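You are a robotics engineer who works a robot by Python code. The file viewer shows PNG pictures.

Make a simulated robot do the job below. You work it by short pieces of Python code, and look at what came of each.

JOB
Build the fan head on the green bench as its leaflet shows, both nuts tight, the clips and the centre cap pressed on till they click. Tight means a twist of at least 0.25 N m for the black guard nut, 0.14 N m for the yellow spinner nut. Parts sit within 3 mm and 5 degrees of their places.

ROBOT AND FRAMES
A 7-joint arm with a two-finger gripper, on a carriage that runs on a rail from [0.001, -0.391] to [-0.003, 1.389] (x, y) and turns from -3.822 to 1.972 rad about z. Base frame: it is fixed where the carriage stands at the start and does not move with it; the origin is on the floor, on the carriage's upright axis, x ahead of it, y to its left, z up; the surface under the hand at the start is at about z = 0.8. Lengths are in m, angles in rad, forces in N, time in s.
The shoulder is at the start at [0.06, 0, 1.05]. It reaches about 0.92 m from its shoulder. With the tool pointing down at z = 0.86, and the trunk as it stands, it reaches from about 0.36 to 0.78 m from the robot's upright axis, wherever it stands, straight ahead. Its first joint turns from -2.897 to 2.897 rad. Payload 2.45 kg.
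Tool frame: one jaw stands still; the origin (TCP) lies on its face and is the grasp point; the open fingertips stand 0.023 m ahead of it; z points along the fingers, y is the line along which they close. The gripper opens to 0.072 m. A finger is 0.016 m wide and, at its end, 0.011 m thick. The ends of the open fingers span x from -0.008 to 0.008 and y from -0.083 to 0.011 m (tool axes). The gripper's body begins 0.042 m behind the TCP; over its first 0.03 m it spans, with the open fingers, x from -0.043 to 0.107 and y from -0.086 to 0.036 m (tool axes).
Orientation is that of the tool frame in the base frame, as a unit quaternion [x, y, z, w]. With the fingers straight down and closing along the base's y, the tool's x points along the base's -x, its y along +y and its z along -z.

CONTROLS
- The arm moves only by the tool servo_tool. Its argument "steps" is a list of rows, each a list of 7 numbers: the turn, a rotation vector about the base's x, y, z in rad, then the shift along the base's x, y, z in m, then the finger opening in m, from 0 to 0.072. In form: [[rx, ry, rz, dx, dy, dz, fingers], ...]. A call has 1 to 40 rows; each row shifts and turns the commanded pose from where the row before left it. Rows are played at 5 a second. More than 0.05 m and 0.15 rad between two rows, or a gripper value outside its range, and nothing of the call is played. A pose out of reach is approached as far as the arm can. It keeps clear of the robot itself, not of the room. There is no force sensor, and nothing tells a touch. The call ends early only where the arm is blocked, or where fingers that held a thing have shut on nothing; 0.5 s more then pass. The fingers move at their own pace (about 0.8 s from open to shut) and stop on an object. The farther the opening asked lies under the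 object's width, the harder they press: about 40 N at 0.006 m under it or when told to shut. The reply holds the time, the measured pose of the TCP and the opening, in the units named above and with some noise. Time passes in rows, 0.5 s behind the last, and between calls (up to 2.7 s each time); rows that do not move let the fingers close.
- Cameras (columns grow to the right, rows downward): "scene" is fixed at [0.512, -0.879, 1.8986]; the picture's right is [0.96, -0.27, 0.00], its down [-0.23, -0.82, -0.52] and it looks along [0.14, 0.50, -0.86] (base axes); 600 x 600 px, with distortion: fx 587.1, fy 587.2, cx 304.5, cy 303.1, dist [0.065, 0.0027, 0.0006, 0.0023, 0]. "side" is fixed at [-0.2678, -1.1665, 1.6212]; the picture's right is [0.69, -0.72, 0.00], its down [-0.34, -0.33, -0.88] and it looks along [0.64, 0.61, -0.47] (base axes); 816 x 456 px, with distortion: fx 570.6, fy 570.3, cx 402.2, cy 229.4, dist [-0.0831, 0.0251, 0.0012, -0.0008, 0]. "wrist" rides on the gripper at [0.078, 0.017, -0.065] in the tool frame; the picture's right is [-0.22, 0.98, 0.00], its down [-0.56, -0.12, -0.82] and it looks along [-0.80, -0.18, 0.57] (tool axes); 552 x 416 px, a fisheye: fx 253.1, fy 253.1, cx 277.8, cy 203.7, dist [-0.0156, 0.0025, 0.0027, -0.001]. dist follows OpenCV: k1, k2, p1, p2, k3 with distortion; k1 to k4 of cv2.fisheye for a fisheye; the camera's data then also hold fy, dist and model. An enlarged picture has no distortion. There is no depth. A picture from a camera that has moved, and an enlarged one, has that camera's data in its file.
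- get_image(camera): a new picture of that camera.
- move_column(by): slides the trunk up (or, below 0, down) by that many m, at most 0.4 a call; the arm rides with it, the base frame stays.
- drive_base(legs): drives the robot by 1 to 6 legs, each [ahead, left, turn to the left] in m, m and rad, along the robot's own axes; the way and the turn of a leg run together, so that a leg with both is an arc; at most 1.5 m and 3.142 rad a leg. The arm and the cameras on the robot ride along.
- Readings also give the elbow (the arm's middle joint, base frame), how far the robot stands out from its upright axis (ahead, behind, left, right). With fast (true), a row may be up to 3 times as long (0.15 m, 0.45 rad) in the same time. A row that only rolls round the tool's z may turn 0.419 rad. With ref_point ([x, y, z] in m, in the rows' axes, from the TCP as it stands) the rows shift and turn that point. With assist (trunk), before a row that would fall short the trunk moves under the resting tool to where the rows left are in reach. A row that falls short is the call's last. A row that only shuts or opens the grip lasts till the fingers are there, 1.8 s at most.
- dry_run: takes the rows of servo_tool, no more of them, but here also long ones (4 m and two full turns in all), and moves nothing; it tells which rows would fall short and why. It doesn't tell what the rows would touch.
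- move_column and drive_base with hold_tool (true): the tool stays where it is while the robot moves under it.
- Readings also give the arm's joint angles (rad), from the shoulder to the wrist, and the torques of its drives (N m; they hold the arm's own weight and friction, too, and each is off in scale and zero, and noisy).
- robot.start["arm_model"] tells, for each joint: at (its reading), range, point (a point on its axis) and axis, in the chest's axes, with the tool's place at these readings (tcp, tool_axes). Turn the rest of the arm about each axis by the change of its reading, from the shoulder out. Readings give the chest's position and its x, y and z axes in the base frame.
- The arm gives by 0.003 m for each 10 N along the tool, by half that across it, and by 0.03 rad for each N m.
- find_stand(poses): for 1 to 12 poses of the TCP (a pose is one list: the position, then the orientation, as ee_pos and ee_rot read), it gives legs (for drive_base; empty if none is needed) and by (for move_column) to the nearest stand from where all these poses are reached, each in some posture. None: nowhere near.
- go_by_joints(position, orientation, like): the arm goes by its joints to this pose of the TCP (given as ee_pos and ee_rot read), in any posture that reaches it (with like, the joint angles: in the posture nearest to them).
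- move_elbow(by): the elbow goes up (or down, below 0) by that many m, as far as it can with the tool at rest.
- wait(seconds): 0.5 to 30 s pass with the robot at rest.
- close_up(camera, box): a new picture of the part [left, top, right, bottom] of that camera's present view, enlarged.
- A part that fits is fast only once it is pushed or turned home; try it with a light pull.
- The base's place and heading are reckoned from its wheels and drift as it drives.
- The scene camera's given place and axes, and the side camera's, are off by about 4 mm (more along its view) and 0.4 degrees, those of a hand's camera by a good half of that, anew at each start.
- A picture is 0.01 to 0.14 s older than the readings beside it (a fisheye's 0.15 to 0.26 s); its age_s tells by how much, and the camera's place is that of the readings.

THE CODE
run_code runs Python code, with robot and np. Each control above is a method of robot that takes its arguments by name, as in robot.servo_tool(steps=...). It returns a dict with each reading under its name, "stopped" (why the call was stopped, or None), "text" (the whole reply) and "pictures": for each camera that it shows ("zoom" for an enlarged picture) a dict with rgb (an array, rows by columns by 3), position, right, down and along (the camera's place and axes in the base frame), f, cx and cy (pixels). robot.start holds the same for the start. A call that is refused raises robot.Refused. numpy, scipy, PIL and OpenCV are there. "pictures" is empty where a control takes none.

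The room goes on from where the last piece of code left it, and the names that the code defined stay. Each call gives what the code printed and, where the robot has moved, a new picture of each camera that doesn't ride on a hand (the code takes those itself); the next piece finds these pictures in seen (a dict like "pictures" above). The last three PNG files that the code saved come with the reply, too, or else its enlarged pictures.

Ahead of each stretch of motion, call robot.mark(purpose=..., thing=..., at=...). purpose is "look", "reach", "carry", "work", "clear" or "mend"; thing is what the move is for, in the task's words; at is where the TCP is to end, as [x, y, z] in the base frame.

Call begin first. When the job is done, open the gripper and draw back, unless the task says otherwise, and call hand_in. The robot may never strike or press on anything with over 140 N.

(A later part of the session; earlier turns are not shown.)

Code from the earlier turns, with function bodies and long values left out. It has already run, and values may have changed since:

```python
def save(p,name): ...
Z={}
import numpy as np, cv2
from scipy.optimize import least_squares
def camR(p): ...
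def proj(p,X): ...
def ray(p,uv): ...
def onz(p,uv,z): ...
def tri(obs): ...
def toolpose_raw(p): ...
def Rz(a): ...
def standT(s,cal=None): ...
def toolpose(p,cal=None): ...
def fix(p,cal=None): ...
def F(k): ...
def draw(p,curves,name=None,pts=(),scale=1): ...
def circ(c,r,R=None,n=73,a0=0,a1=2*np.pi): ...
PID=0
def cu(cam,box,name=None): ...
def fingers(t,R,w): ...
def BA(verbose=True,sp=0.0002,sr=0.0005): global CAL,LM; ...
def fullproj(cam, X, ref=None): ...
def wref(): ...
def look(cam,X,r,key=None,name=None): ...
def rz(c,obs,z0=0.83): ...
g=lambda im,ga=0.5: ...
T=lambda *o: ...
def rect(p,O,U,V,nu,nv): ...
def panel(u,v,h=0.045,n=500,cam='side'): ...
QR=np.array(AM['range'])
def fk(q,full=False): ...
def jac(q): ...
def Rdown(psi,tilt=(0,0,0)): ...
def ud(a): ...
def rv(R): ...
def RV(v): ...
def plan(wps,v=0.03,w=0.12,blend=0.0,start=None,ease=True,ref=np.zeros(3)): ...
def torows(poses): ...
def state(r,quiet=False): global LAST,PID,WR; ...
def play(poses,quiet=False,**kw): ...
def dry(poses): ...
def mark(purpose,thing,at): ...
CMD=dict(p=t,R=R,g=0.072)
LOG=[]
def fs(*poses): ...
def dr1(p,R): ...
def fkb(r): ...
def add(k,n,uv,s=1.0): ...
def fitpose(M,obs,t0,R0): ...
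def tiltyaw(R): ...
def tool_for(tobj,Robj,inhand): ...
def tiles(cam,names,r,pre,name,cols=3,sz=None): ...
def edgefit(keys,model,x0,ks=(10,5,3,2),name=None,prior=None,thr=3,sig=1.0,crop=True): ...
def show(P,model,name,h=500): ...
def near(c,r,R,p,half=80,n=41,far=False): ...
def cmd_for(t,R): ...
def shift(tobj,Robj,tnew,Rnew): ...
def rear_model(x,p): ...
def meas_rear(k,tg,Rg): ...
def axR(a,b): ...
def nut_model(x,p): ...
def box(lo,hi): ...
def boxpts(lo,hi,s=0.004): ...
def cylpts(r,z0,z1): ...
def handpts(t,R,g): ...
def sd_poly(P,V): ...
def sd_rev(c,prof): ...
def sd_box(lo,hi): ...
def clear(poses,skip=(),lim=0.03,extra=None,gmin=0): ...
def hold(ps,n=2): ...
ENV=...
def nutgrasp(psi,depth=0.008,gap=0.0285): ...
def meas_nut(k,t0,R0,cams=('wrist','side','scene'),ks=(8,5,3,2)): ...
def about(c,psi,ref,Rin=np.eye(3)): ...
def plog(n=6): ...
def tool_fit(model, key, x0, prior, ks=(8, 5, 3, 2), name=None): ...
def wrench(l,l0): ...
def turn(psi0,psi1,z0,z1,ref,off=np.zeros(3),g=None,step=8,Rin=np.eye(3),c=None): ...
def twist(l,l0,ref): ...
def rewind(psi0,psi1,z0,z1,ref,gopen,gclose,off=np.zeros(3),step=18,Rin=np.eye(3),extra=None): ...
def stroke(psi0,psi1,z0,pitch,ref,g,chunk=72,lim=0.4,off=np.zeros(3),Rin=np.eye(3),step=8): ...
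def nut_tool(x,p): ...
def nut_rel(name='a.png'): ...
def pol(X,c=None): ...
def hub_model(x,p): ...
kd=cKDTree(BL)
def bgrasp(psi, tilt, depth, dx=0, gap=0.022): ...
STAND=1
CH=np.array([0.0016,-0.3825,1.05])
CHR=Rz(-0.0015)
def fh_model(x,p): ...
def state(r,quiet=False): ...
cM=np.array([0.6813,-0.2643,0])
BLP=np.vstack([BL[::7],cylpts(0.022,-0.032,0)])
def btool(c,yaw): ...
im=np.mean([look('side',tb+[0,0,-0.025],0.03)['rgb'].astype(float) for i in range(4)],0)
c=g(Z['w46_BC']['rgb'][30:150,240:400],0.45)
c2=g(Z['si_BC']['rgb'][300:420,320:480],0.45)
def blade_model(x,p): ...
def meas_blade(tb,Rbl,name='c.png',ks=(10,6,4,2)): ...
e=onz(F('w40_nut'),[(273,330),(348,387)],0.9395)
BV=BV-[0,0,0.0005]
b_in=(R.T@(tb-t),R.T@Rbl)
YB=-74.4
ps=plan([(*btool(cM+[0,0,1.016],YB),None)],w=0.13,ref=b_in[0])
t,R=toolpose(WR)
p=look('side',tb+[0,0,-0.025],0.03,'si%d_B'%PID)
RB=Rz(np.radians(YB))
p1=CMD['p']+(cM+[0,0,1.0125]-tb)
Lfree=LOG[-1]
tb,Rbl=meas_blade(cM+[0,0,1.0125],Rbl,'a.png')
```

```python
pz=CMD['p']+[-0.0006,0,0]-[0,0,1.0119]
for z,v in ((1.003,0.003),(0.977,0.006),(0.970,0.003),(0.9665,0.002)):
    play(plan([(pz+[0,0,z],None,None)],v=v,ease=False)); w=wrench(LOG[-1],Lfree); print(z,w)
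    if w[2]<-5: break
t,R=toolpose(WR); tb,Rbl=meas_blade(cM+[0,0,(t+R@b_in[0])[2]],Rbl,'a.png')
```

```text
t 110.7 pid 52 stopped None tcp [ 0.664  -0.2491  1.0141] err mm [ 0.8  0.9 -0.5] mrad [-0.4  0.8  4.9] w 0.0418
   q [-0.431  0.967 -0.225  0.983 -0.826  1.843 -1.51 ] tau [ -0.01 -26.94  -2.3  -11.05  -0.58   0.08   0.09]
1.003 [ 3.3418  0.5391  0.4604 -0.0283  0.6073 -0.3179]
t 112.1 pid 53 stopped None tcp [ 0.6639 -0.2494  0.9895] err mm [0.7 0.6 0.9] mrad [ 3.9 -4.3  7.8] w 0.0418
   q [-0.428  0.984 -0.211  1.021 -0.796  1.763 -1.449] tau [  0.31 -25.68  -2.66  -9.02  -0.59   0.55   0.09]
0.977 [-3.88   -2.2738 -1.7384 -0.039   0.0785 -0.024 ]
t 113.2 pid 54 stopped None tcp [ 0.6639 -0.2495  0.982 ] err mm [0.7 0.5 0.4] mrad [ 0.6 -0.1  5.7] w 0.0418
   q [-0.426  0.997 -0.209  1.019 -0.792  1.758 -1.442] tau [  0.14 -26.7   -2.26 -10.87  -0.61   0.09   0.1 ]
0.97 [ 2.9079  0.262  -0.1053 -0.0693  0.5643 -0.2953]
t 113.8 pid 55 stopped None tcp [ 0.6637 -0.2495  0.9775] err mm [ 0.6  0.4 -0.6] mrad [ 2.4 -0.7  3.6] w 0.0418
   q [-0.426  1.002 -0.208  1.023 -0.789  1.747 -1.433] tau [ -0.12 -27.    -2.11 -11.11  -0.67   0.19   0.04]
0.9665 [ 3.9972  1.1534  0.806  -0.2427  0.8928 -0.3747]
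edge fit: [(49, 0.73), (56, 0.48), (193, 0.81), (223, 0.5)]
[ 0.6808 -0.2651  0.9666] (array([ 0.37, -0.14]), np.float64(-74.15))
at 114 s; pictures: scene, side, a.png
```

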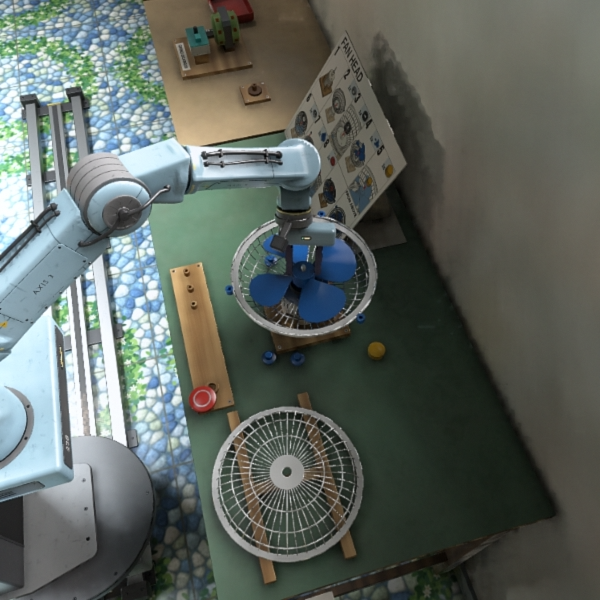

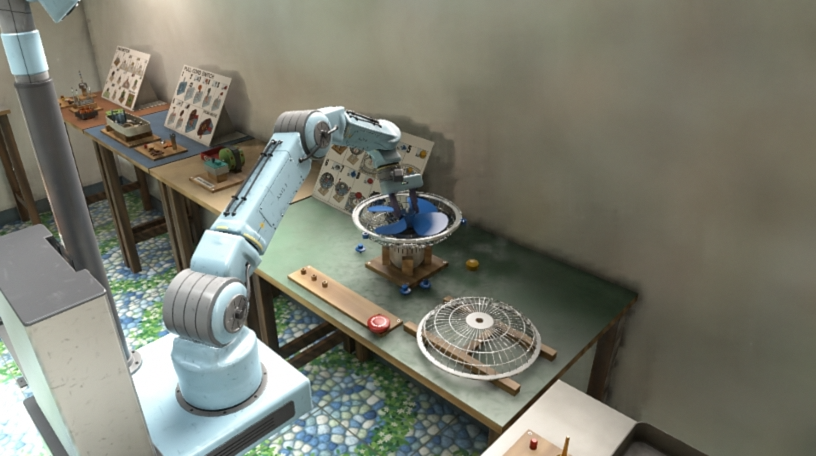

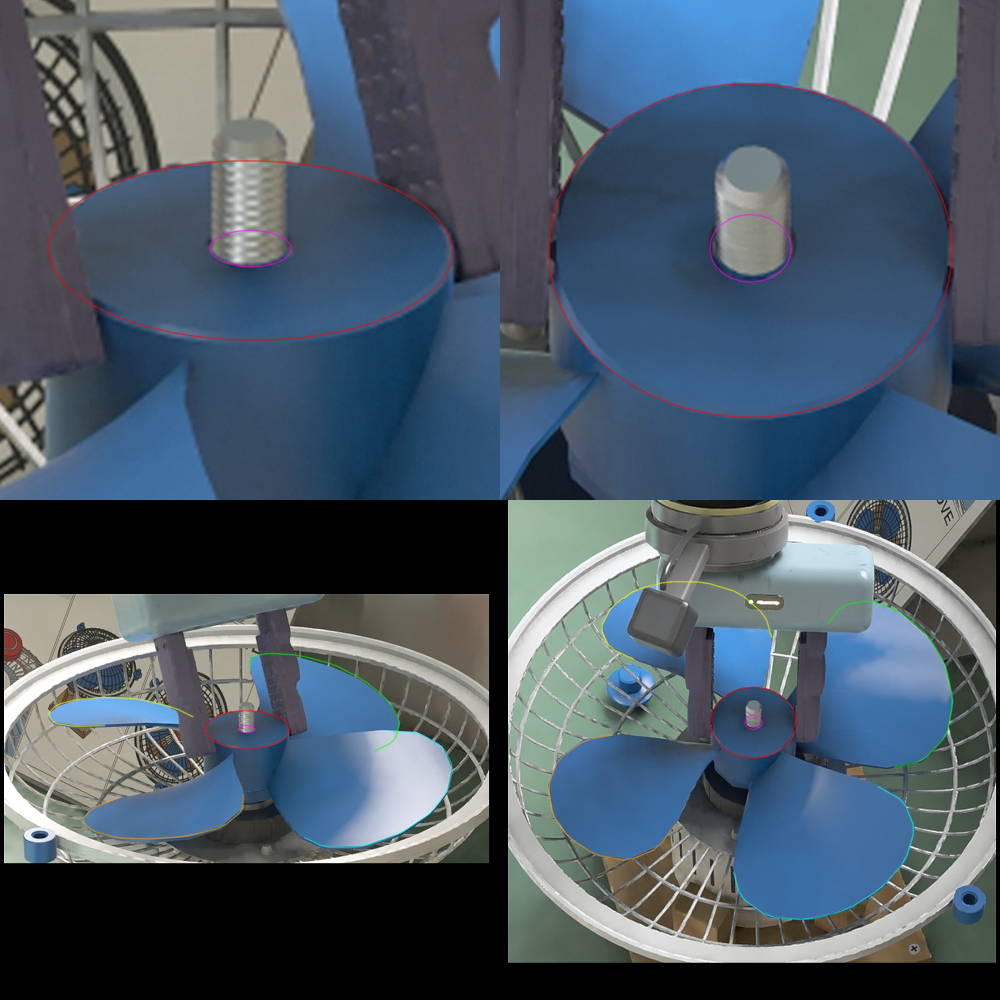

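```python
L1=LOG[-1]
mark('work','blade',pz+[0,0,0.9655])
play(plan([(pz+[0,0,0.964],None,None)],v=0.0015,ease=False)); print(wrench(LOG[-1],L1))
t,R=toolpose(WR); tb,Rbl=meas_blade(cM+[0,0,0.966],Rbl,'a.png',ks=(6,4,2))
cS=np.array([0.7995,-0.395,0.8])
look('side',cS+[0,0,0.01],0.025,'si_SP');look('scene',cS+[0,0,0.01],0.025,'sc_SP')
def sil(c,r,z0,z1,R,p,n=9):
    R=np.eye(3) if R is None else R
    d=R.T@(np.array(p['position'])-c); a=np.arctan2(d[1],d[0]); b=np.arccos(r/np.hypot(d[0],d[1]))
    return [c+np.linspace([r*np.cos(a+s*b),r*np.sin(a+s*b),z0],[r*np.cos(a+s*b),r*np.sin(a+s*b),z1],n)@R.T for s in(1,-1)]
def sp_model(x,p):
    c=x[:3]; return [near(c,x[3],None,p,75),near(c+[0,0,x[4]],x[3],None,p,75)]+sil(c,x[3],0.001,x[4]-0.001,None,p)
xs=edgefit(['si_SP','sc_SP','w46_SP'],sp_model,np.r_[cS,0.016,0.013],name='b.png',ks=(14,8,4,2)); print(xs)
```

```text
t 114.3 pid 56 stopped None tcp [ 0.6638 -0.2495  0.9773] err mm [0.7 0.4 1.7] mrad [ 1.4 -2.3  3.5] w 0.0418
   q [-0.426  1.002 -0.208  1.023 -0.789  1.745 -1.431] tau [ -0.62 -25.4   -2.35 -10.44  -0.53   0.13   0.04]
[-0.3765  0.0734 -2.5652 -0.0769 -0.0732  0.0517]
edge fit: [(40, 1.09), (58, 0.57), (194, 0.82), (223, 0.44)]
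[ 0.6807 -0.265   0.9663] (array([ 0.27, -0.15]), np.float64(-74.15))
edge fit: [(94, 0.28), (94, 0.24), (59, 0.47)]
[ 0.8001 -0.3952  0.8004  0.017   0.0142]
at 114 s; pictures: scene, side, a.png, b.png
```

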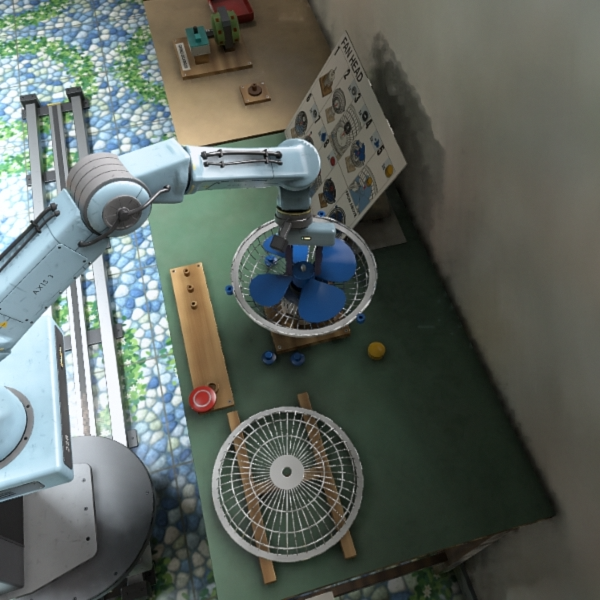

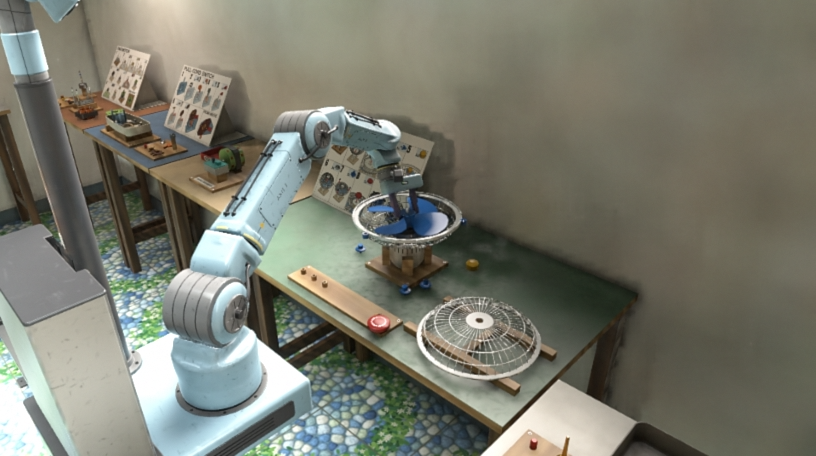

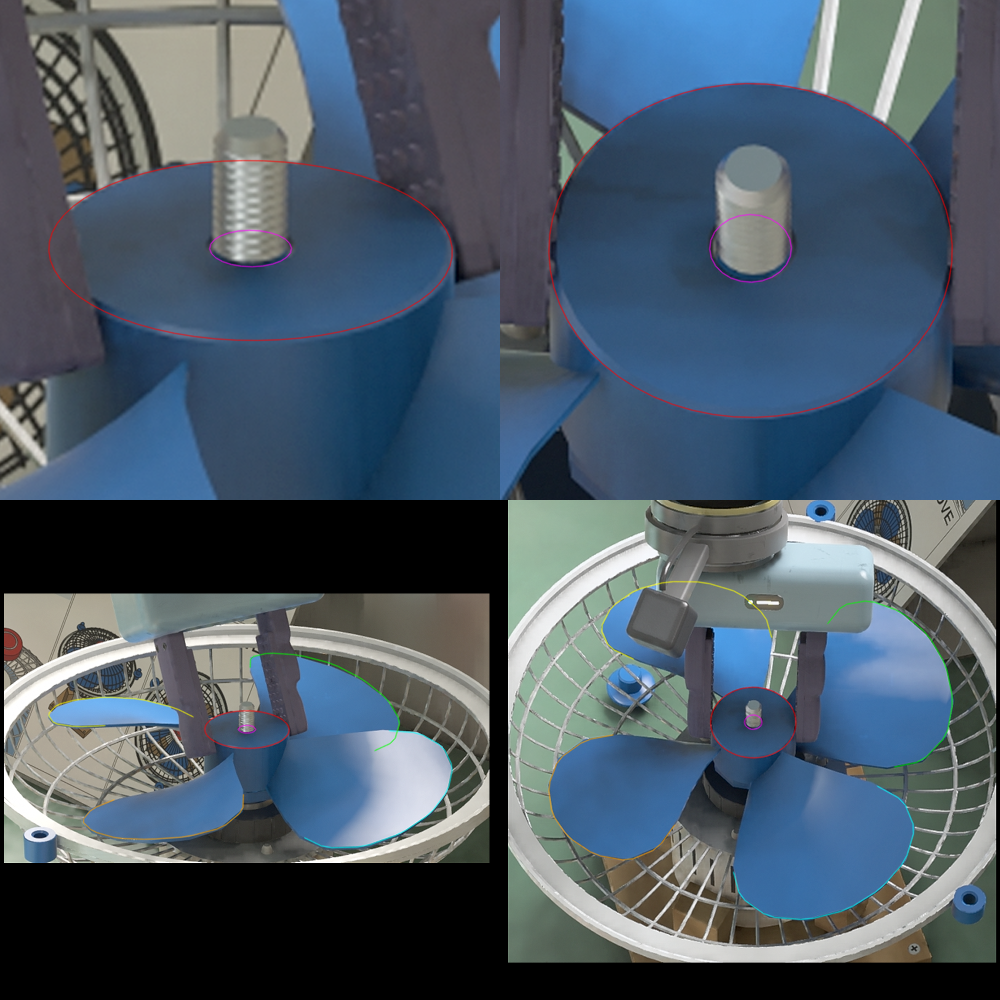

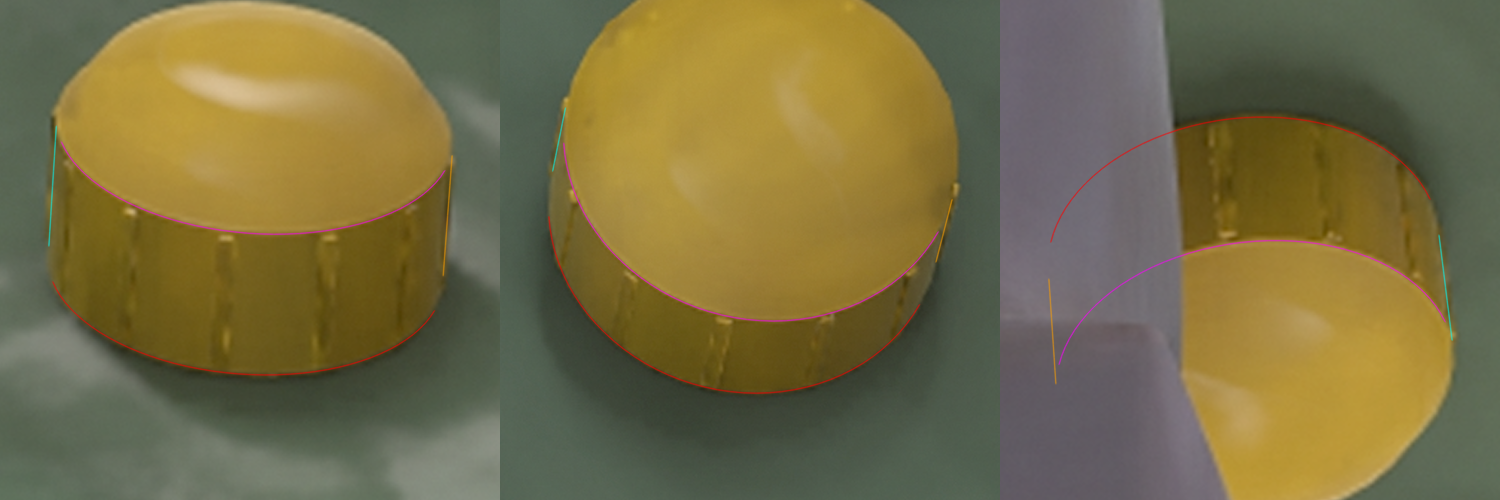

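```python
cS=xs[:3].copy(); cBm=cM+[0,0,0.9663]
ENV['blade']=lambda X:np.minimum(kd.query((X-cBm)@RB)[0],sd_rev(cM,[(0.022,0.934),(0.022,0.9663)])(X))
ENV['rear']=sd_rev(cM,[(0.05,0.91),(0.106,0.918),(0.124,0.934),(0.13,0.953),(0.14,0.953),(0.14,0.962),(0.125,0.958),(0.122,0.936),(0.105,0.921),(0.05,0.9135)])
for a in (60,180,300): ENV['sock%d'%a]=sd_rev(cM+0.1466*ud(a+0.2),[(0.008,0.948),(0.008,0.962)])
def ik(t,R,q0,q3=None):
    t,R=cmd_for(t,R); tc=CHR.T@(t-CH);Rc=CHR.T@R
    def f(q):
        p,Rq=fk(q); return np.r_[(p-tc)*10,rv(Rq@Rc.T),0.02*(q[2]-(q0[2] if q3 is None else q3)),0.002*(q-q0)]
    s=least_squares(f,np.clip(q0,QR[:,0]+.01,QR[:,1]-.01),bounds=(QR[:,0],QR[:,1])); return s.x,np.linalg.norm(s.fun[:3])/10,np.linalg.norm(s.fun[3:6])
def armclear(q,objs=('rear','sock300','sock180','sock60'),r=0.048):
    p,R,P,A=fk(q,True); Rs,ts=standT(STAND); X=np.linspace(P[5],P[5]-A[4]*0.3,40); X=(X@CHR.T+CH)@Rs.T+ts
    return min(ENV[o](X).min() for o in objs)-r
def sgrasp(psi,tilt,h=0.0065,gap=0.017,c=None,dx=0):
    # lean about the closing axis; tilt>0: the wrist leans to the camera's side
    c=cS if c is None else c; y=ud(psi); R=RV(y*np.radians(-tilt))@Rdown(psi)
    return c+[0,0,h]+gap*y+dx*ud(psi+90)-0.023*R[:,2],R
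q=LOG[-1]['q']
for psi,tilts in ((150,(20,25,30)),(165,(15,20,25,30)),(180,(15,20,25,30)),(195,(15,20,25)),(-25,(-20,-30)),(-45,(-20,-30))):
    for tl in tilts:
        t,R=sgrasp(psi,tl,gap=0.02); qq,e1,e2=ik(t,R,np.array([0,1.3,0,0.6,-0.4,1.3,-2 if psi>90 else 1.3]),0); H=handpts(t,R,0.044)
        c={h:min(ENV[o](X).min() for o in('rear','sock300','table','front','base','motor'))*1000 for h,X in H.items()}
        print(psi,tl,'W',t-0.1816*R[:,2],'ik %.1f q4 %.2f q7 %.2f arm %.0f'%(e1*1000,qq[3],qq[6],armclear(qq)*1000),{k:round(v) for k,v in c.items()})
```

```text
150 20 W [ 0.7478 -0.4458  0.9991] ik 0.0 q4 0.91 q7 -1.66 arm 12 {'body': 35, 'flange': -4, 'box': 18, 'cam': 40, 'wrist': 10, 'fix': 4, 'mov': 4}
150 25 W [ 0.7395 -0.46    0.9923] ik 0.0 q4 0.96 q7 -1.76 arm 22 {'body': 39, 'flange': 4, 'box': 21, 'cam': 29, 'wrist': 20, 'fix': 3, 'mov': 3}
150 30 W [ 0.7316 -0.4738  0.9841] ik 0.0 q4 1.00 q7 -1.88 arm 30 {'body': 44, 'flange': 15, 'box': 23, 'cam': 18, 'wrist': 29, 'fix': 3, 'mov': 3}
165 15 W [ 0.7671 -0.4411  1.0045] ik 0.0 q4 0.74 q7 -1.88 arm 13 {'body': 37, 'flange': -5, 'box': 16, 'cam': 51, 'wrist': 11, 'fix': 5, 'mov': 5}
165 20 W [ 0.7627 -0.4576  0.9991] ik 0.0 q4 0.76 q7 -1.95 arm 22 {'body': 42, 'flange': 5, 'box': 22, 'cam': 40, 'wrist': 20, 'fix': 4, 'mov': 4}
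165 25 W [ 0.7584 -0.4735  0.9923] ik 0.0 q4 0.78 q7 -2.03 arm 32 {'body': 45, 'flange': 15, 'box': 22, 'cam': 29, 'wrist': 31, 'fix': 3, 'mov': 3}
165 30 W [ 0.7543 -0.4888  0.9841] ik 0.0 q4 0.79 q7 -2.11 arm 44 {'body': 50, 'flange': 25, 'box': 23, 'cam': 18, 'wrist': 42, 'fix': 3, 'mov': 3}
180 15 W [ 0.7801 -0.4481  1.0045] ik 0.0 q4 0.57 q7 -2.18 arm 20 {'body': 42, 'flange': 4, 'box': 20, 'cam': 51, 'wrist': 19, 'fix': 5, 'mov': 5}
180 20 W [ 0.7801 -0.4651  0.9991] ik 0.0 q4 0.53 q7 -2.24 arm 30 {'body': 44, 'flange': 15, 'box': 22, 'cam': 40, 'wrist': 30, 'fix': 4, 'mov': 4}
180 25 W [ 0.7801 -0.4816  0.9923] ik 0.0 q4 0.48 q7 -2.30 arm 40 {'body': 49, 'flange': 25, 'box': 23, 'cam': 29, 'wrist': 41, 'fix': 3, 'mov': 3}
180 30 W [ 0.7801 -0.4975  0.9841] ik 0.0 q4 0.41 q7 -2.36 arm 47 {'body': 54, 'flange': 35, 'box': 27, 'cam': 18, 'wrist': 54, 'fix': 3, 'mov': 3}
195 15 W [ 0.7945 -0.4515  1.0045] ik 0.8 q4 0.21 q7 -2.51 arm 21 {'body': 44, 'flange': 13, 'box': 23, 'cam': 51, 'wrist': 27, 'fix': 5, 'mov': 5}
195 20 W [ 0.7989 -0.4679  0.9991] ik 2.3 q4 0.21 q7 -2.54 arm 29 {'body': 49, 'flange': 23, 'box': 22, 'cam': 40, 'wrist': 39, 'fix': 4, 'mov': 4}
195 25 W [ 0.8032 -0.4839  0.9923] ik 3.8 q4 0.21 q7 -2.57 arm 35 {'body': 55, 'flange': 34, 'box': 27, 'cam': 29, 'wrist': 51, 'fix': 3, 'mov': 3}
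-25 -20 W [ 0.7887 -0.467   0.9991] ik 0.0 q4 0.29 q7 1.37 arm 30 {'body': 24, 'flange': 27, 'box': 59, 'cam': 43, 'wrist': 35, 'fix': 4, 'mov': 4}
-25 -30 W [ 0.775  -0.4963  0.9841] ik 0.0 q4 0.53 q7 1.25 arm 49 {'body': 35, 'flange': 41, 'box': 46, 'cam': 45, 'wrist': 52, 'fix': 3, 'mov': 3}
-45 -20 W [ 0.7648 -0.4588  0.9991] ik 0.0 q4 0.74 q7 1.78 arm 23 {'body': 14, 'flange': 15, 'box': 58, 'cam': 50, 'wrist': 21, 'fix': 4, 'mov': 4}
-45 -30 W [ 0.7419 -0.4816  0.9841] ik 0.0 q4 0.91 q7 1.56 arm 38 {'body': 21, 'flange': 28, 'box': 46, 'cam': 48, 'wrist': 37, 'fix': 3, 'mov': 3}
at 114 s; pictures: none, as the robot has not moved
```

```python
p0,R0=CMD['p'].copy()+[0,0,0.002],CMD['R'].copy()
rel=[(p0,R0,0.047),(p0+0.001*R0[:,1],R0,0.051),(p0+0.003*R0[:,1]+[0,0,0.003],R0,0.051)]
ts_,Rs_=sgrasp(170,28,gap=0.021,dx=-0.002)
ENV['spinner']=sd_rev(cS,[(0.0175,0.8),(0.0175,0.8145),(0.008,0.823)])
up=plan([(p0+0.003*R0[:,1]+[0,0,0.033],R0,0.051)],v=0.015,start=rel[-1],ease=False)
wp=[(p0+0.003*R0[:,1]+[0,-0.005,0.06],R0,0.05),(*cmd_for([0.745,-0.43,1.04],sgrasp(168,10)[1]),0.046),(*cmd_for([0.765,-0.475,0.99],Rs_),0.044),(*cmd_for([0.77,-0.462,0.90],Rs_),0.044),(*cmd_for(ts_-0.03*Rs_[:,2],Rs_),0.044)]
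ps=plan(wp,v=0.028,w=0.135,blend=1.5,start=up[-1])
clear(rel+up);clear(ps);clear(plan([(*cmd_for(ts_,Rs_),0.044)],v=0.006,start=ps[-1]));dry(rel+up+ps+[(*cmd_for(ts_,Rs_),0.044)])
q=LOG[-1]['q']; o=[]
for t,R,_ in ps:
    Rs,ts=standT(1); q=ik(Rs@t+ts,Rs@R,q,0)[0]; o.append(round(armclear(q)*1000))
print(o)
```

```text
clear: blade/fix 0.8@0, blade/mov 2.1@0, motor/mov 17.8@0, motor/fix 18.4@0 | rows 5
clear: sock300/box 11.2@18, spinner/fix 18.4@18, spinner/mov 19.5@18, sock300/flange 22.6@18, rear/box 25.6@18, motor/mov 25.8@0, motor/fix 26.7@0, blade/mov 28.4@0, blade/fix 28.7@0, table/fix 29.6@18, table/mov 29.6@18 | rows 19
clear: table/fix 3.1@7, table/mov 3.1@7, spinner/fix 3.5@7, spinner/mov 5.5@7, sock300/box 11.1@2, table/cam 22.4@7, sock300/flange 22.6@7, rear/box 25.5@2 | rows 8
every row is in reach
[169, 184, 204, 220, 225, 218, 213, 211, 213, 209, 201, 194, 178, 157, 137, 115, 90, 72, 64]
at 114 s; pictures: scene, side
```

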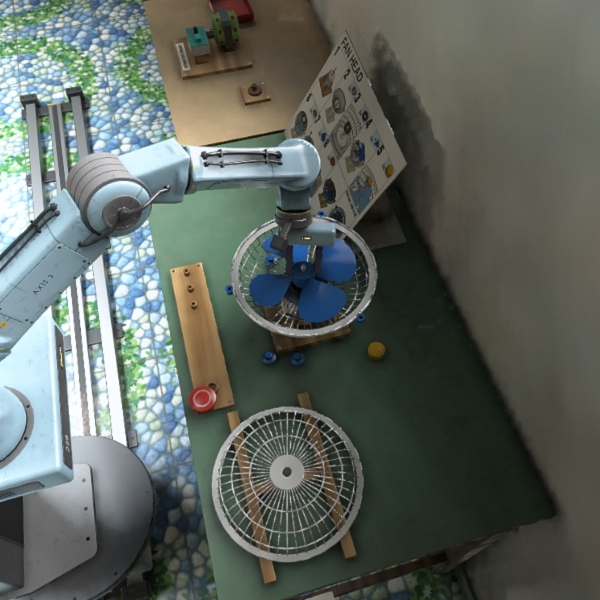

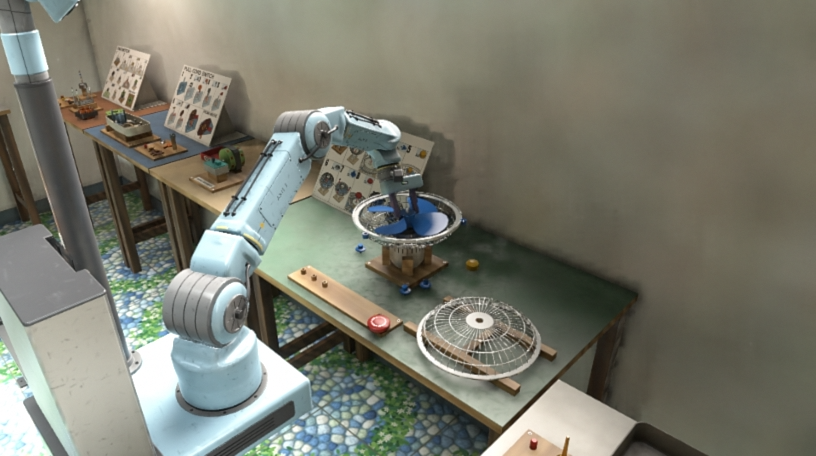

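```python
pre=ts_+0.028*ud(260)+[0,0,0.016]
wp[-2]=(*cmd_for([0.77,-0.468,0.89],Rs_),0.044); wp[-1]=(*cmd_for(pre,Rs_),0.044)
ps=plan(wp,v=0.028,w=0.135,blend=1.5,start=up[-1]); clear(ps+plan([(*cmd_for(ts_,Rs_),0.044)],v=0.006,start=ps[-1]))
mark('clear','blade',up[-1][0]); play(rel+up,quiet=True)
mark('reach','yellow spinner nut',cmd_for(ts_,Rs_)[0]); play(hold(ps,2))
k='w%d_SP'%PID; look('wrist',cS+[0,0,0.01],0.035,k)
x=edgefit([k],sp_model,xs,prior=[.01,.01,.0005,1e-5,1e-5],name='a.png',ks=(14,8,4,2)); print(x,(x[:3]-cS)*1000)
tiles('wrist',['MS3'],0.02,'w%d'%PID,'b.png')
tb,Rbl=meas_blade(cM+[0,0,0.966],Rbl,'c.png',ks=(6,4,2))
```

```text
clear: table/fix 3.1@26, table/mov 3.1@26, spinner/fix 3.5@24, spinner/mov 5.5@24, sock300/box 19.8@23, table/cam 22.4@26, sock300/flange 22.6@26, motor/mov 25.8@0, motor/fix 26.7@0, blade/mov 28.4@0, blade/fix 28.8@0 | rows 27
t 120.5 pid 58 stopped None tcp [ 0.7733 -0.4282  0.8432] err mm [0.6 1.7 0.1] mrad [-2.5 -2.5  1.2] w 0.0454
   q [ 0.276  1.321  0.288  0.738 -0.133  1.307 -2.065] tau [ -0.59 -28.99   1.08 -11.11   0.23   0.18  -0.09]
edge fit: [(86, 0.3)]
[ 0.8009 -0.3947  0.8006  0.017   0.0142] [0.7796 0.4538 0.2209]
w58_MS3 [263.7 288.4] px/mm 11.2
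edge fit: [(8, 1.2), (42, 0.65), (72, 0.68), (252, 0.58)]
[ 0.6811 -0.2651  0.9668] (array([ 0.29, -0.26]), np.float64(-74.23))
at 121 s; pictures: scene, side, a.png, b.png, c.png
```

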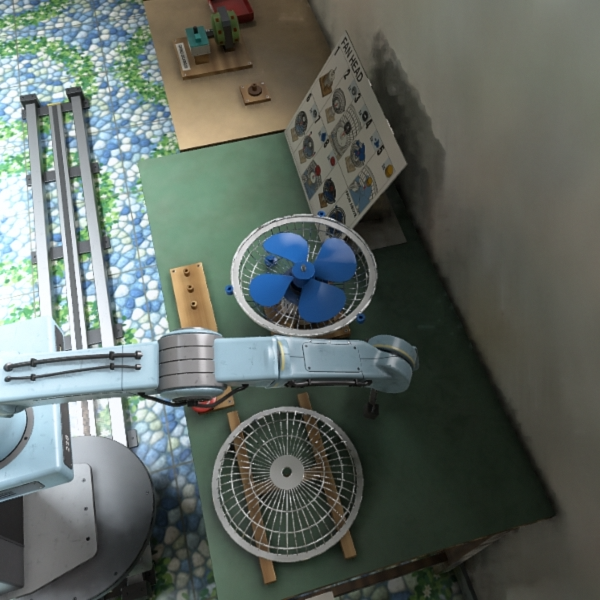

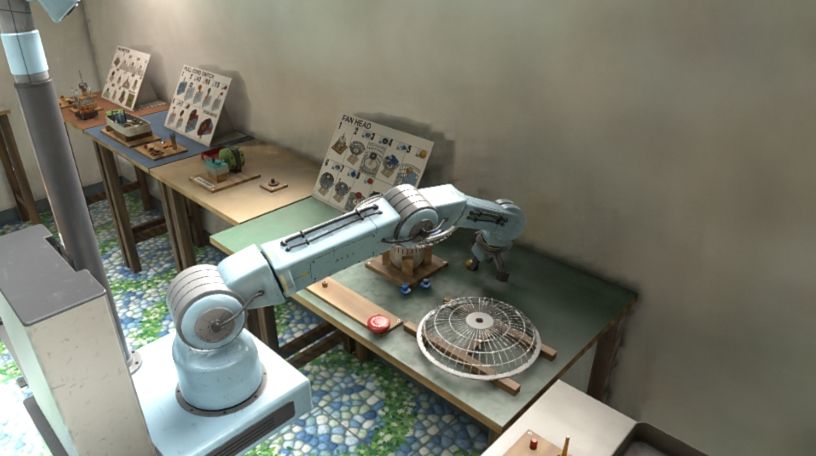

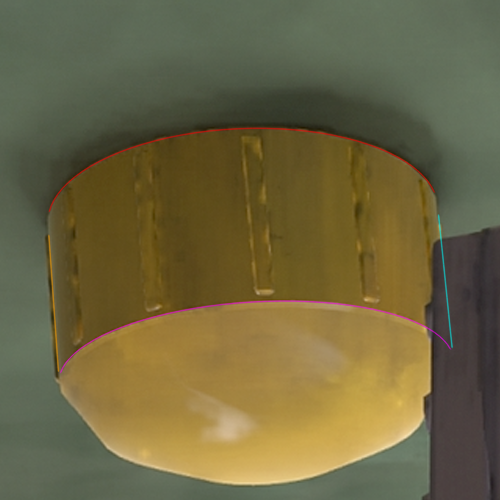

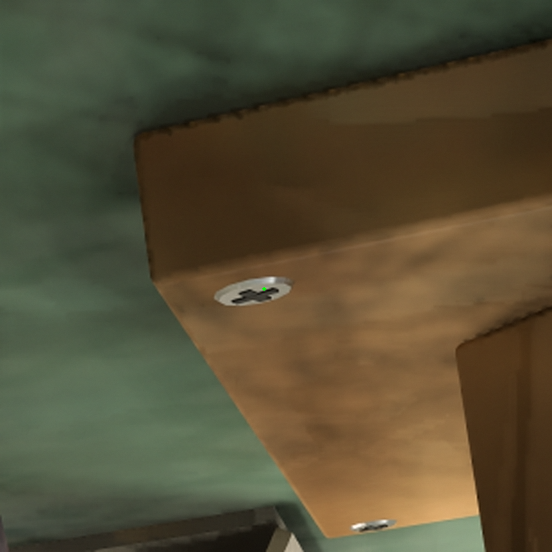

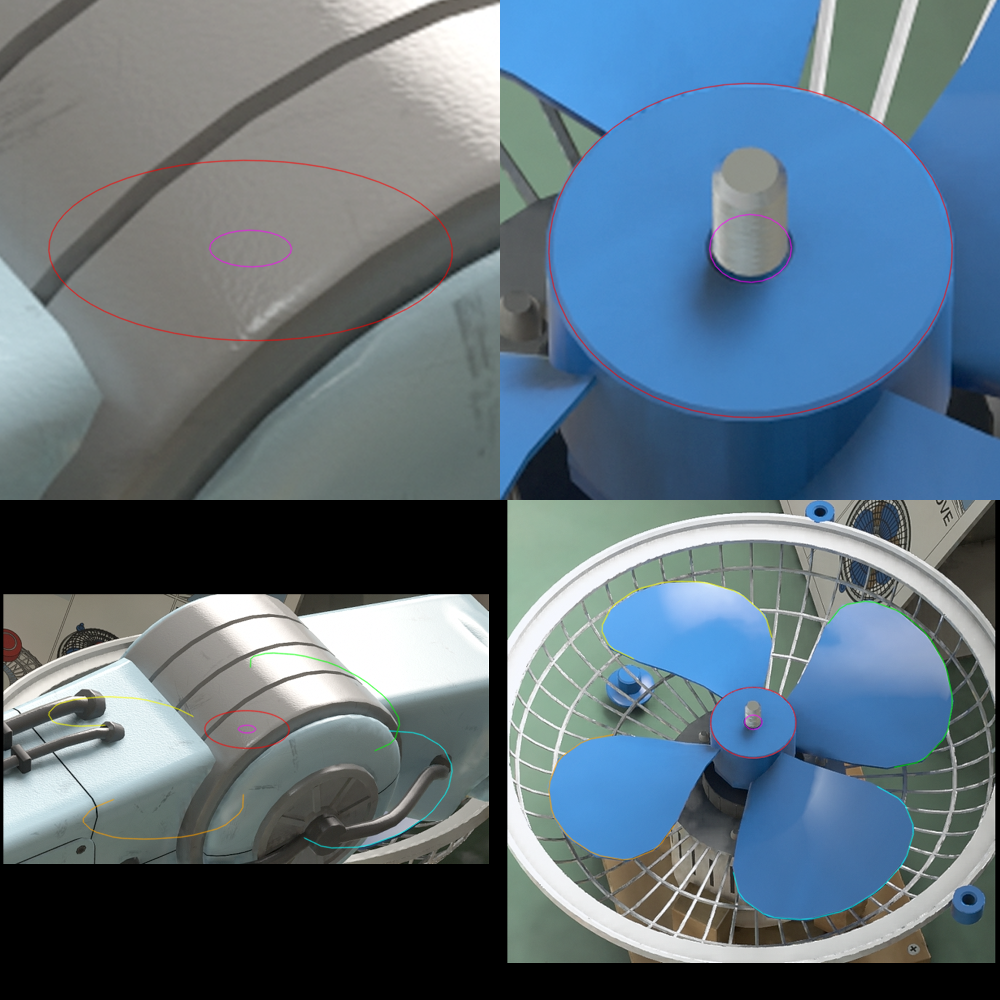

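```python
add('w58_MS3','MS3',(254.5,295),2);add('w58_MS3','MS4',(373.5,526.5),2)
c=cS+[0.0004,0,0.0003]
a=cmd_for(*sgrasp(170,28,gap=0.0205,dx=-0.002,c=c)); b=cmd_for(*sgrasp(170,28,gap=0.0178,dx=-0.002,c=c))
ps=plan([(*a,0.044)],v=0.008,ease=False)+[(*b,0.041),(*b,0.036),(*b,0.027)]
play(hold(ps,1))
k='w%d_SP'%PID; look('wrist',cS+[0,0,0.01],0.03,k)
x=edgefit([k],sp_model,xs,prior=[.01,.01,.001,1e-5,1e-5],name='a.png',ks=(14,8,4,2)); print(x,(x[:3]-cS)*1000)
t,R=toolpose(WR); s_in=(R.T@(x[:3]-t),R.T.copy()); print(s_in[0])
p=look('side',cS+[0,0,0.05],0.09,None,'b.png')
```

```text
t 123.4 pid 59 stopped None tcp [ 0.7828 -0.4018  0.8283] err mm [1.5 1.1 0.9] mrad [-2.3 -2.3 -0.4] w 0.032
   q [ 0.227  1.372  0.284  0.668 -0.134  1.311 -2.033] tau [ -0.4  -29.53   1.08 -10.79   0.26   0.11  -0.05]
edge fit: [(84, 0.29)]
[ 0.8002 -0.3953  0.8009  0.017   0.0142] [ 0.1323 -0.0964  0.5386]
[ 0.0065 -0.0161  0.0278]
at 123 s; pictures: scene, side, a.png, b.png
```

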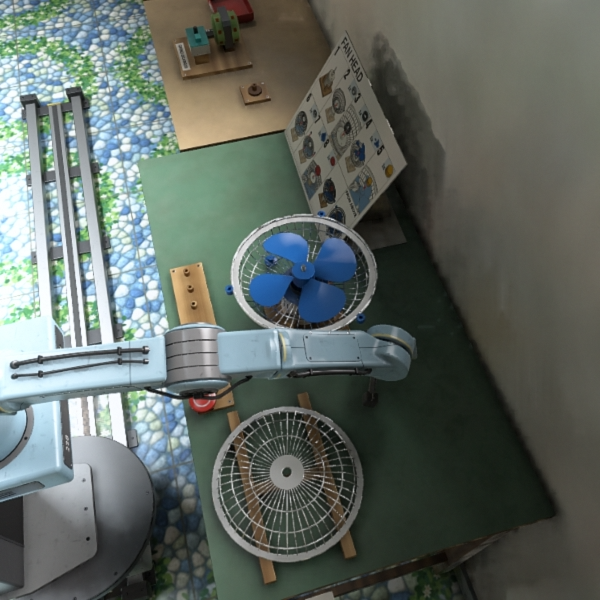

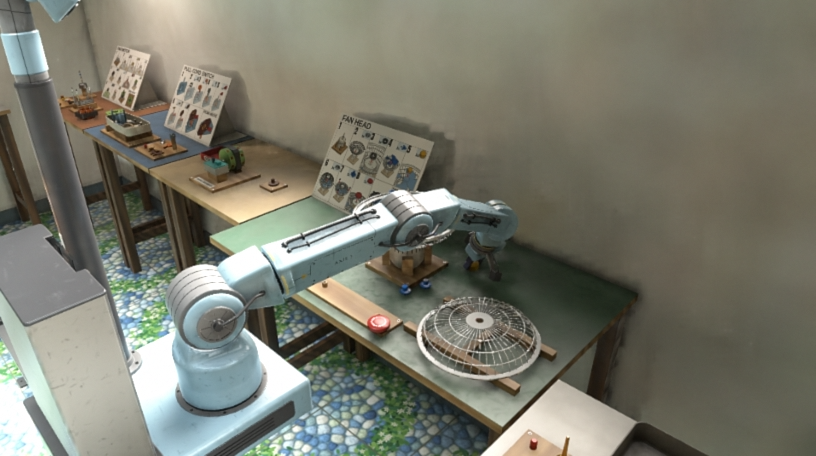

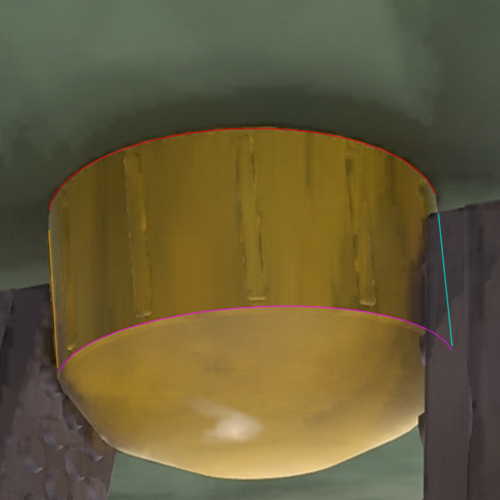

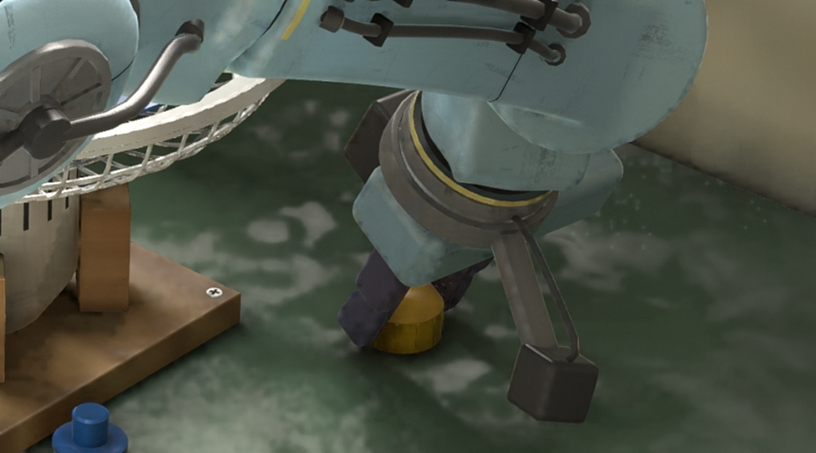

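```python
def stool(c,yaw): return cmd_for(*tool_for(c,Rz(np.radians(yaw)),s_in))
ENV.pop('spinner')
YS=30
wp=[(*stool(cS+0.03*ud(265)+[0,0,0.022],0),None),(*stool([0.79,-0.465,0.88],0),None),(*stool([0.78,-0.465,0.97],5),None),(*stool([0.745,-0.39,1.02],15),None),(*stool(cM+[0.004,-0.012,1.012],YS),None),(*stool(cM+[0,0,0.986],YS),None)]
ps=plan(wp,v=0.025,blend=1.5,ref=s_in[0]); SPP=s_in[0]+cylpts(0.0175,0,0.02)@s_in[1].T
clear(ps,extra=SPP,gmin=0.033); r=dry(ps); assert 'every row' in r['text']
mark('carry','yellow spinner nut',stool(cM+[0,0,0.97],YS)[0]); play(hold(ps,2))
def sp6(x,p):
    c=x[:3];R=axR(x[3],x[4]); return [near(c,0.017,R,p,75),near(c+R@[0,0,0.0142],0.017,R,p,75)]+sil(c,0.017,0.001,0.013,R,p)
def meas_sp(c,name='a.png',ks=(12,8,4,2)):
    k=PID; look('wrist',c+[0,0,0.0],0.036,'w%d_SP'%k);look('side',c,0.03,'si%d_SP'%k);look('scene',c,0.03,'sc%d_SP'%k)
    # the wrist pose is tied to the blade's hub
    hm=lambda x,p:[near(cBm+x-[0,0,0.0],0.0212,None,p,80)]
    x=edgefit(['w%d_SP'%k,'si%d_SP'%k,'sc%d_SP'%k],sp6,np.r_[c,0,0],ks=ks,prior=[.02,.02,.02,.03,.03])
    show(['w%d_SP'%k,'si%d_SP'%k,'sc%d_SP'%k],lambda p:sp6(x,p)+[circ(cBm,0.0212)]+sil(cM,0.004,0.9665,0.9787,None,p),name,h=460)
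    print('spinner',x[:3],((x[:3]-cM)*1000)[:2].round(2),np.degrees(axR(x[3],x[4])[:2,2]).round(2)); return x
t,R=toolpose(WR); print(t+R@s_in[0]); x=meas_sp(t+R@s_in[0])
```

```text
clear: table/held 4.6@0, table/fix 8.2@0, table/mov 8.2@0, motor/held 14.3@20, motor/mov 16.0@20, motor/fix 16.5@20, sock300/box 19.6@0, blade/held 19.7@20, blade/fix 23.1@20, blade/mov 23.3@20, sock300/flange 27.0@0, table/cam 27.5@0 | rows 21
every row is in reach
t 128.2 pid 60 stopped None tcp [ 0.6688 -0.277   1.0137] err mm [-0.1  1.4  0.3] mrad [-1.8 -4.8 -0.7] w 0.032
   q [ 0.136  0.871  0.347  1.203 -0.192  1.44  -2.313] tau [ -0.43 -24.47   1.59 -10.43   0.39   0.16  -0.02]
[ 0.6814 -0.263   0.9864]
edge fit: [(64, 0.4), (43, 0.93), (4, 0.54)]
spinner [ 0.6809 -0.2646  0.9871] [-0.35 -0.32] [-0.03 -0.06]
at 128 s; pictures: scene, side, a.png
```

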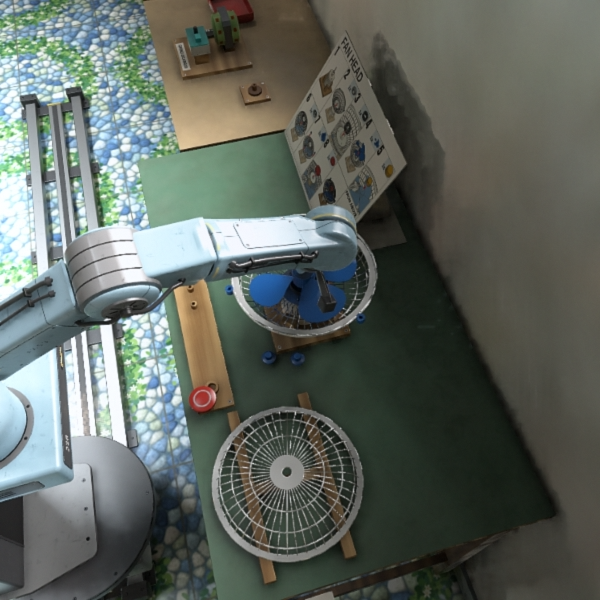

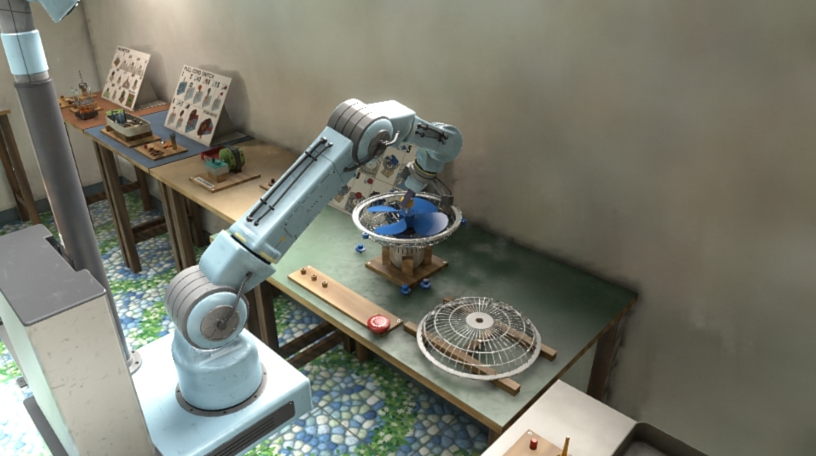

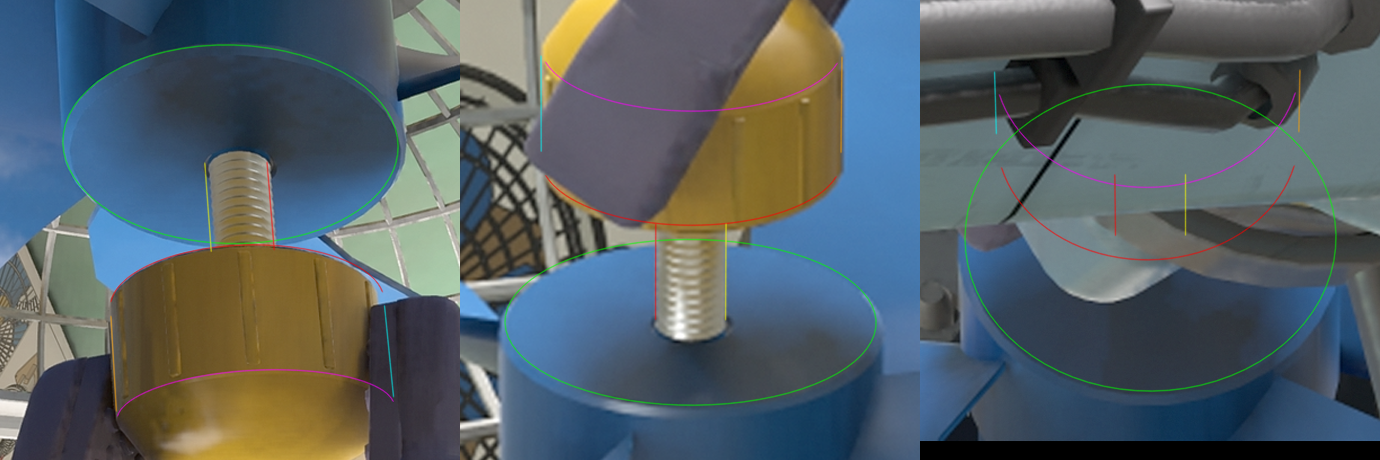

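```python
Lfree=LOG[-1]; pz=CMD['p']+[0,0.0002,0]-[0,0,0.9868]
for z,v in ((0.976,0.003),(0.972,0.003),(0.9695,0.003),(0.9675,0.002)):
    play(plan([(pz+[0,0,z],None,None)],v=v,ease=False)); w=wrench(LOG[-1],Lfree); print(z,w)
    if w[2]<-2.5: break
state(robot.wait(seconds=0.5))
t,R=toolpose(WR); print(t+R@s_in[0]); x=meas_sp(cM+[0,0,(t+R@s_in[0])[2]])
```

```text
t 129.3 pid 61 stopped None tcp [ 0.6692 -0.2778  1.0026] err mm [0.3 0.4 0. ] mrad [-2.3 -2.3 -0.6] w 0.032
   q [ 0.138  0.885  0.347  1.211 -0.187  1.419 -2.309] tau [ -0.41 -25.18   1.63 -11.56   0.28   0.06  -0.08]
0.976 [ 4.4156  0.0788  1.7936 -0.2411  0.5879  0.4007]
t 130.0 pid 62 stopped None tcp [ 0.669  -0.2776  0.9996] err mm [0.1 0.5 1. ] mrad [-1.2 -2.2  2.7] w 0.032
   q [ 0.138  0.89   0.347  1.213 -0.185  1.412 -2.311] tau [ -0.08 -24.46   1.41 -12.41   0.22  -0.18  -0.08]
0.972 [10.1716  0.0592  1.2347 -0.26    1.2792  0.7484]
t 130.6 pid 63 stopped None tcp [ 0.6683 -0.2773  0.9979] err mm [-0.6  0.9  1.8] mrad [-1.8 -2.7  0.4] w 0.032
   q [ 0.138  0.892  0.349  1.215 -0.183  1.408 -2.309] tau [ -1.27 -22.73   1.43 -11.47   0.27  -0.51  -0.02]
0.9695 [ 8.9051  2.0713 -2.5013 -0.2873  0.7903  0.443 ]
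t 131.1 pid 64 stopped None tcp [ 0.6683 -0.2773  0.9981] err mm [-0.6  0.9  2. ] mrad [-1.9 -4.1  0.3] w 0.032
   q [ 0.138  0.89   0.349  1.216 -0.183  1.407 -2.309] tau [ -0.8  -23.41   1.63 -10.67   0.32  -0.46  -0.03]
[ 0.6808 -0.2633  0.9708]
edge fit: [(80, 0.31), (27, 0.9), (9, 0.76)]
spinner [ 0.6807 -0.2646  0.9718] [-0.6  -0.29] [-0.12 -1.31]
at 131 s; pictures: scene, side, a.png
```

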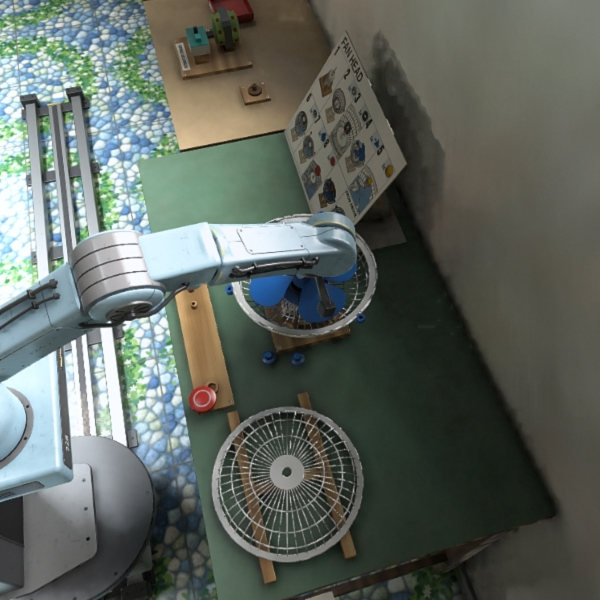

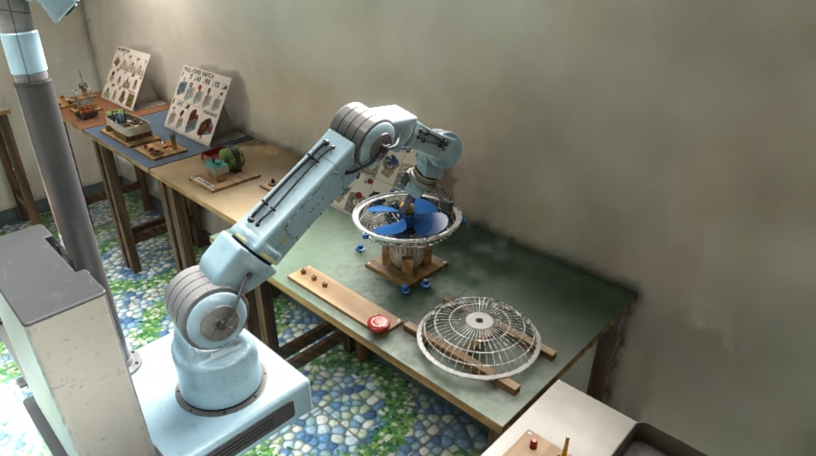

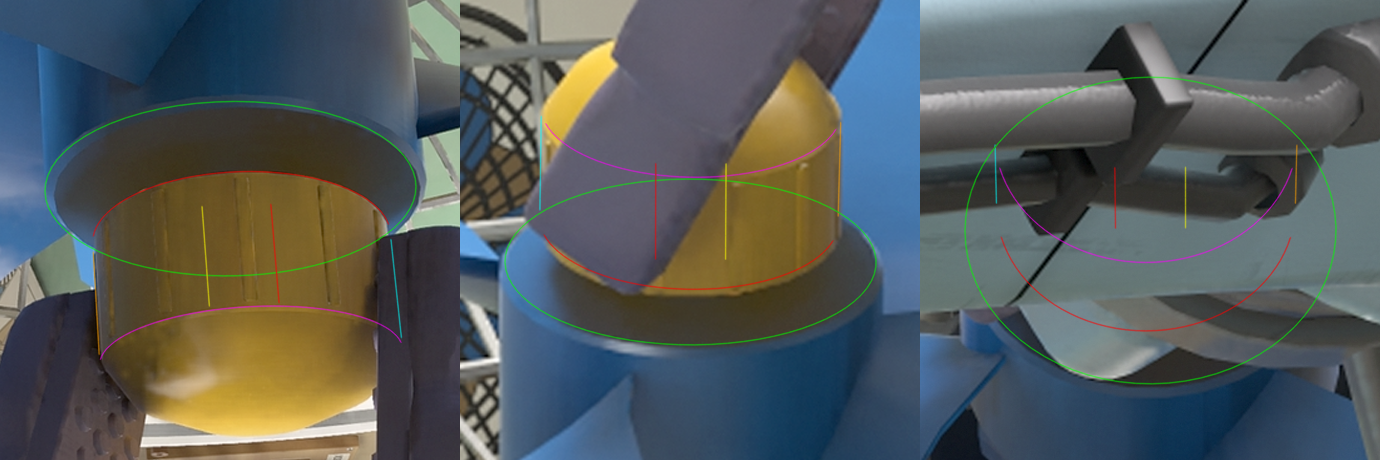

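```python
def sp_z(z0,name='a.png'):
    k=PID; look('side',cM+[0,0,0.975],0.03,'si%d_SP'%k); look('scene',cM+[0,0,0.975],0.03,'sc%d_SP'%k)
    m=lambda x,p:sp6(np.r_[cM[:2]+x[1:],x[0],0,0],p)
    x=edgefit(['si%d_SP'%k],m,[z0,0,0],ks=(8,5,3,2),prior=[.01,.0001,.0001],thr=2)
    show(['si%d_SP'%k,'sc%d_SP'%k],lambda p:m(x,p)+[circ(cBm,0.0212)],name,h=460); print('spinner base z',x); return x[0]
sp_z(0.9708,'b.png')
d0=CMD['p']-stool(cM+[0,0,0.9695],YS)[0]; print(d0)
n=20; ps=[]
for s in np.arange(1,n+1)/n:
    p,R=stool(cM+[0,0,0.9690-0.0005*s],YS-120*s); ps.append((p+d0*(1-s),R,CMD['g']))
clear(ps,gmin=0.033); r=dry(ps); assert 'every row' in r['text']
mark('work','yellow spinner nut',ps[-1][0]); play(hold(ps,1))
sp_z(0.9704)
```

```text
edge fit: [(75, 0.3)]
spinner base z [ 0.9703  0.     -0.    ]
[ 0.      0.0002 -0.0008]
clear: blade/fix 5.3@0, blade/mov 5.5@0, motor/mov 12.0@5, motor/fix 12.1@19, rear/cam 29.1@0, sock180/cam 29.4@14 | rows 20
every row is in reach
t 135.5 pid 65 stopped None tcp [ 0.6763 -0.2482  0.9975] err mm [-1.2  0.5  1.7] mrad [ 2.8  6.1 -2.3] w 0.032
   q [-0.721  0.791 -0.716  1.609  0.463  0.571 -0.166] tau [  2.15 -21.11  -6.67 -11.33  -0.41  -1.33  -0.19]
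edge fit: [(61, 0.27)]
spinner base z [ 0.97 -0.    0.  ]
at 135 s; pictures: scene, side, b.png, a.png
```

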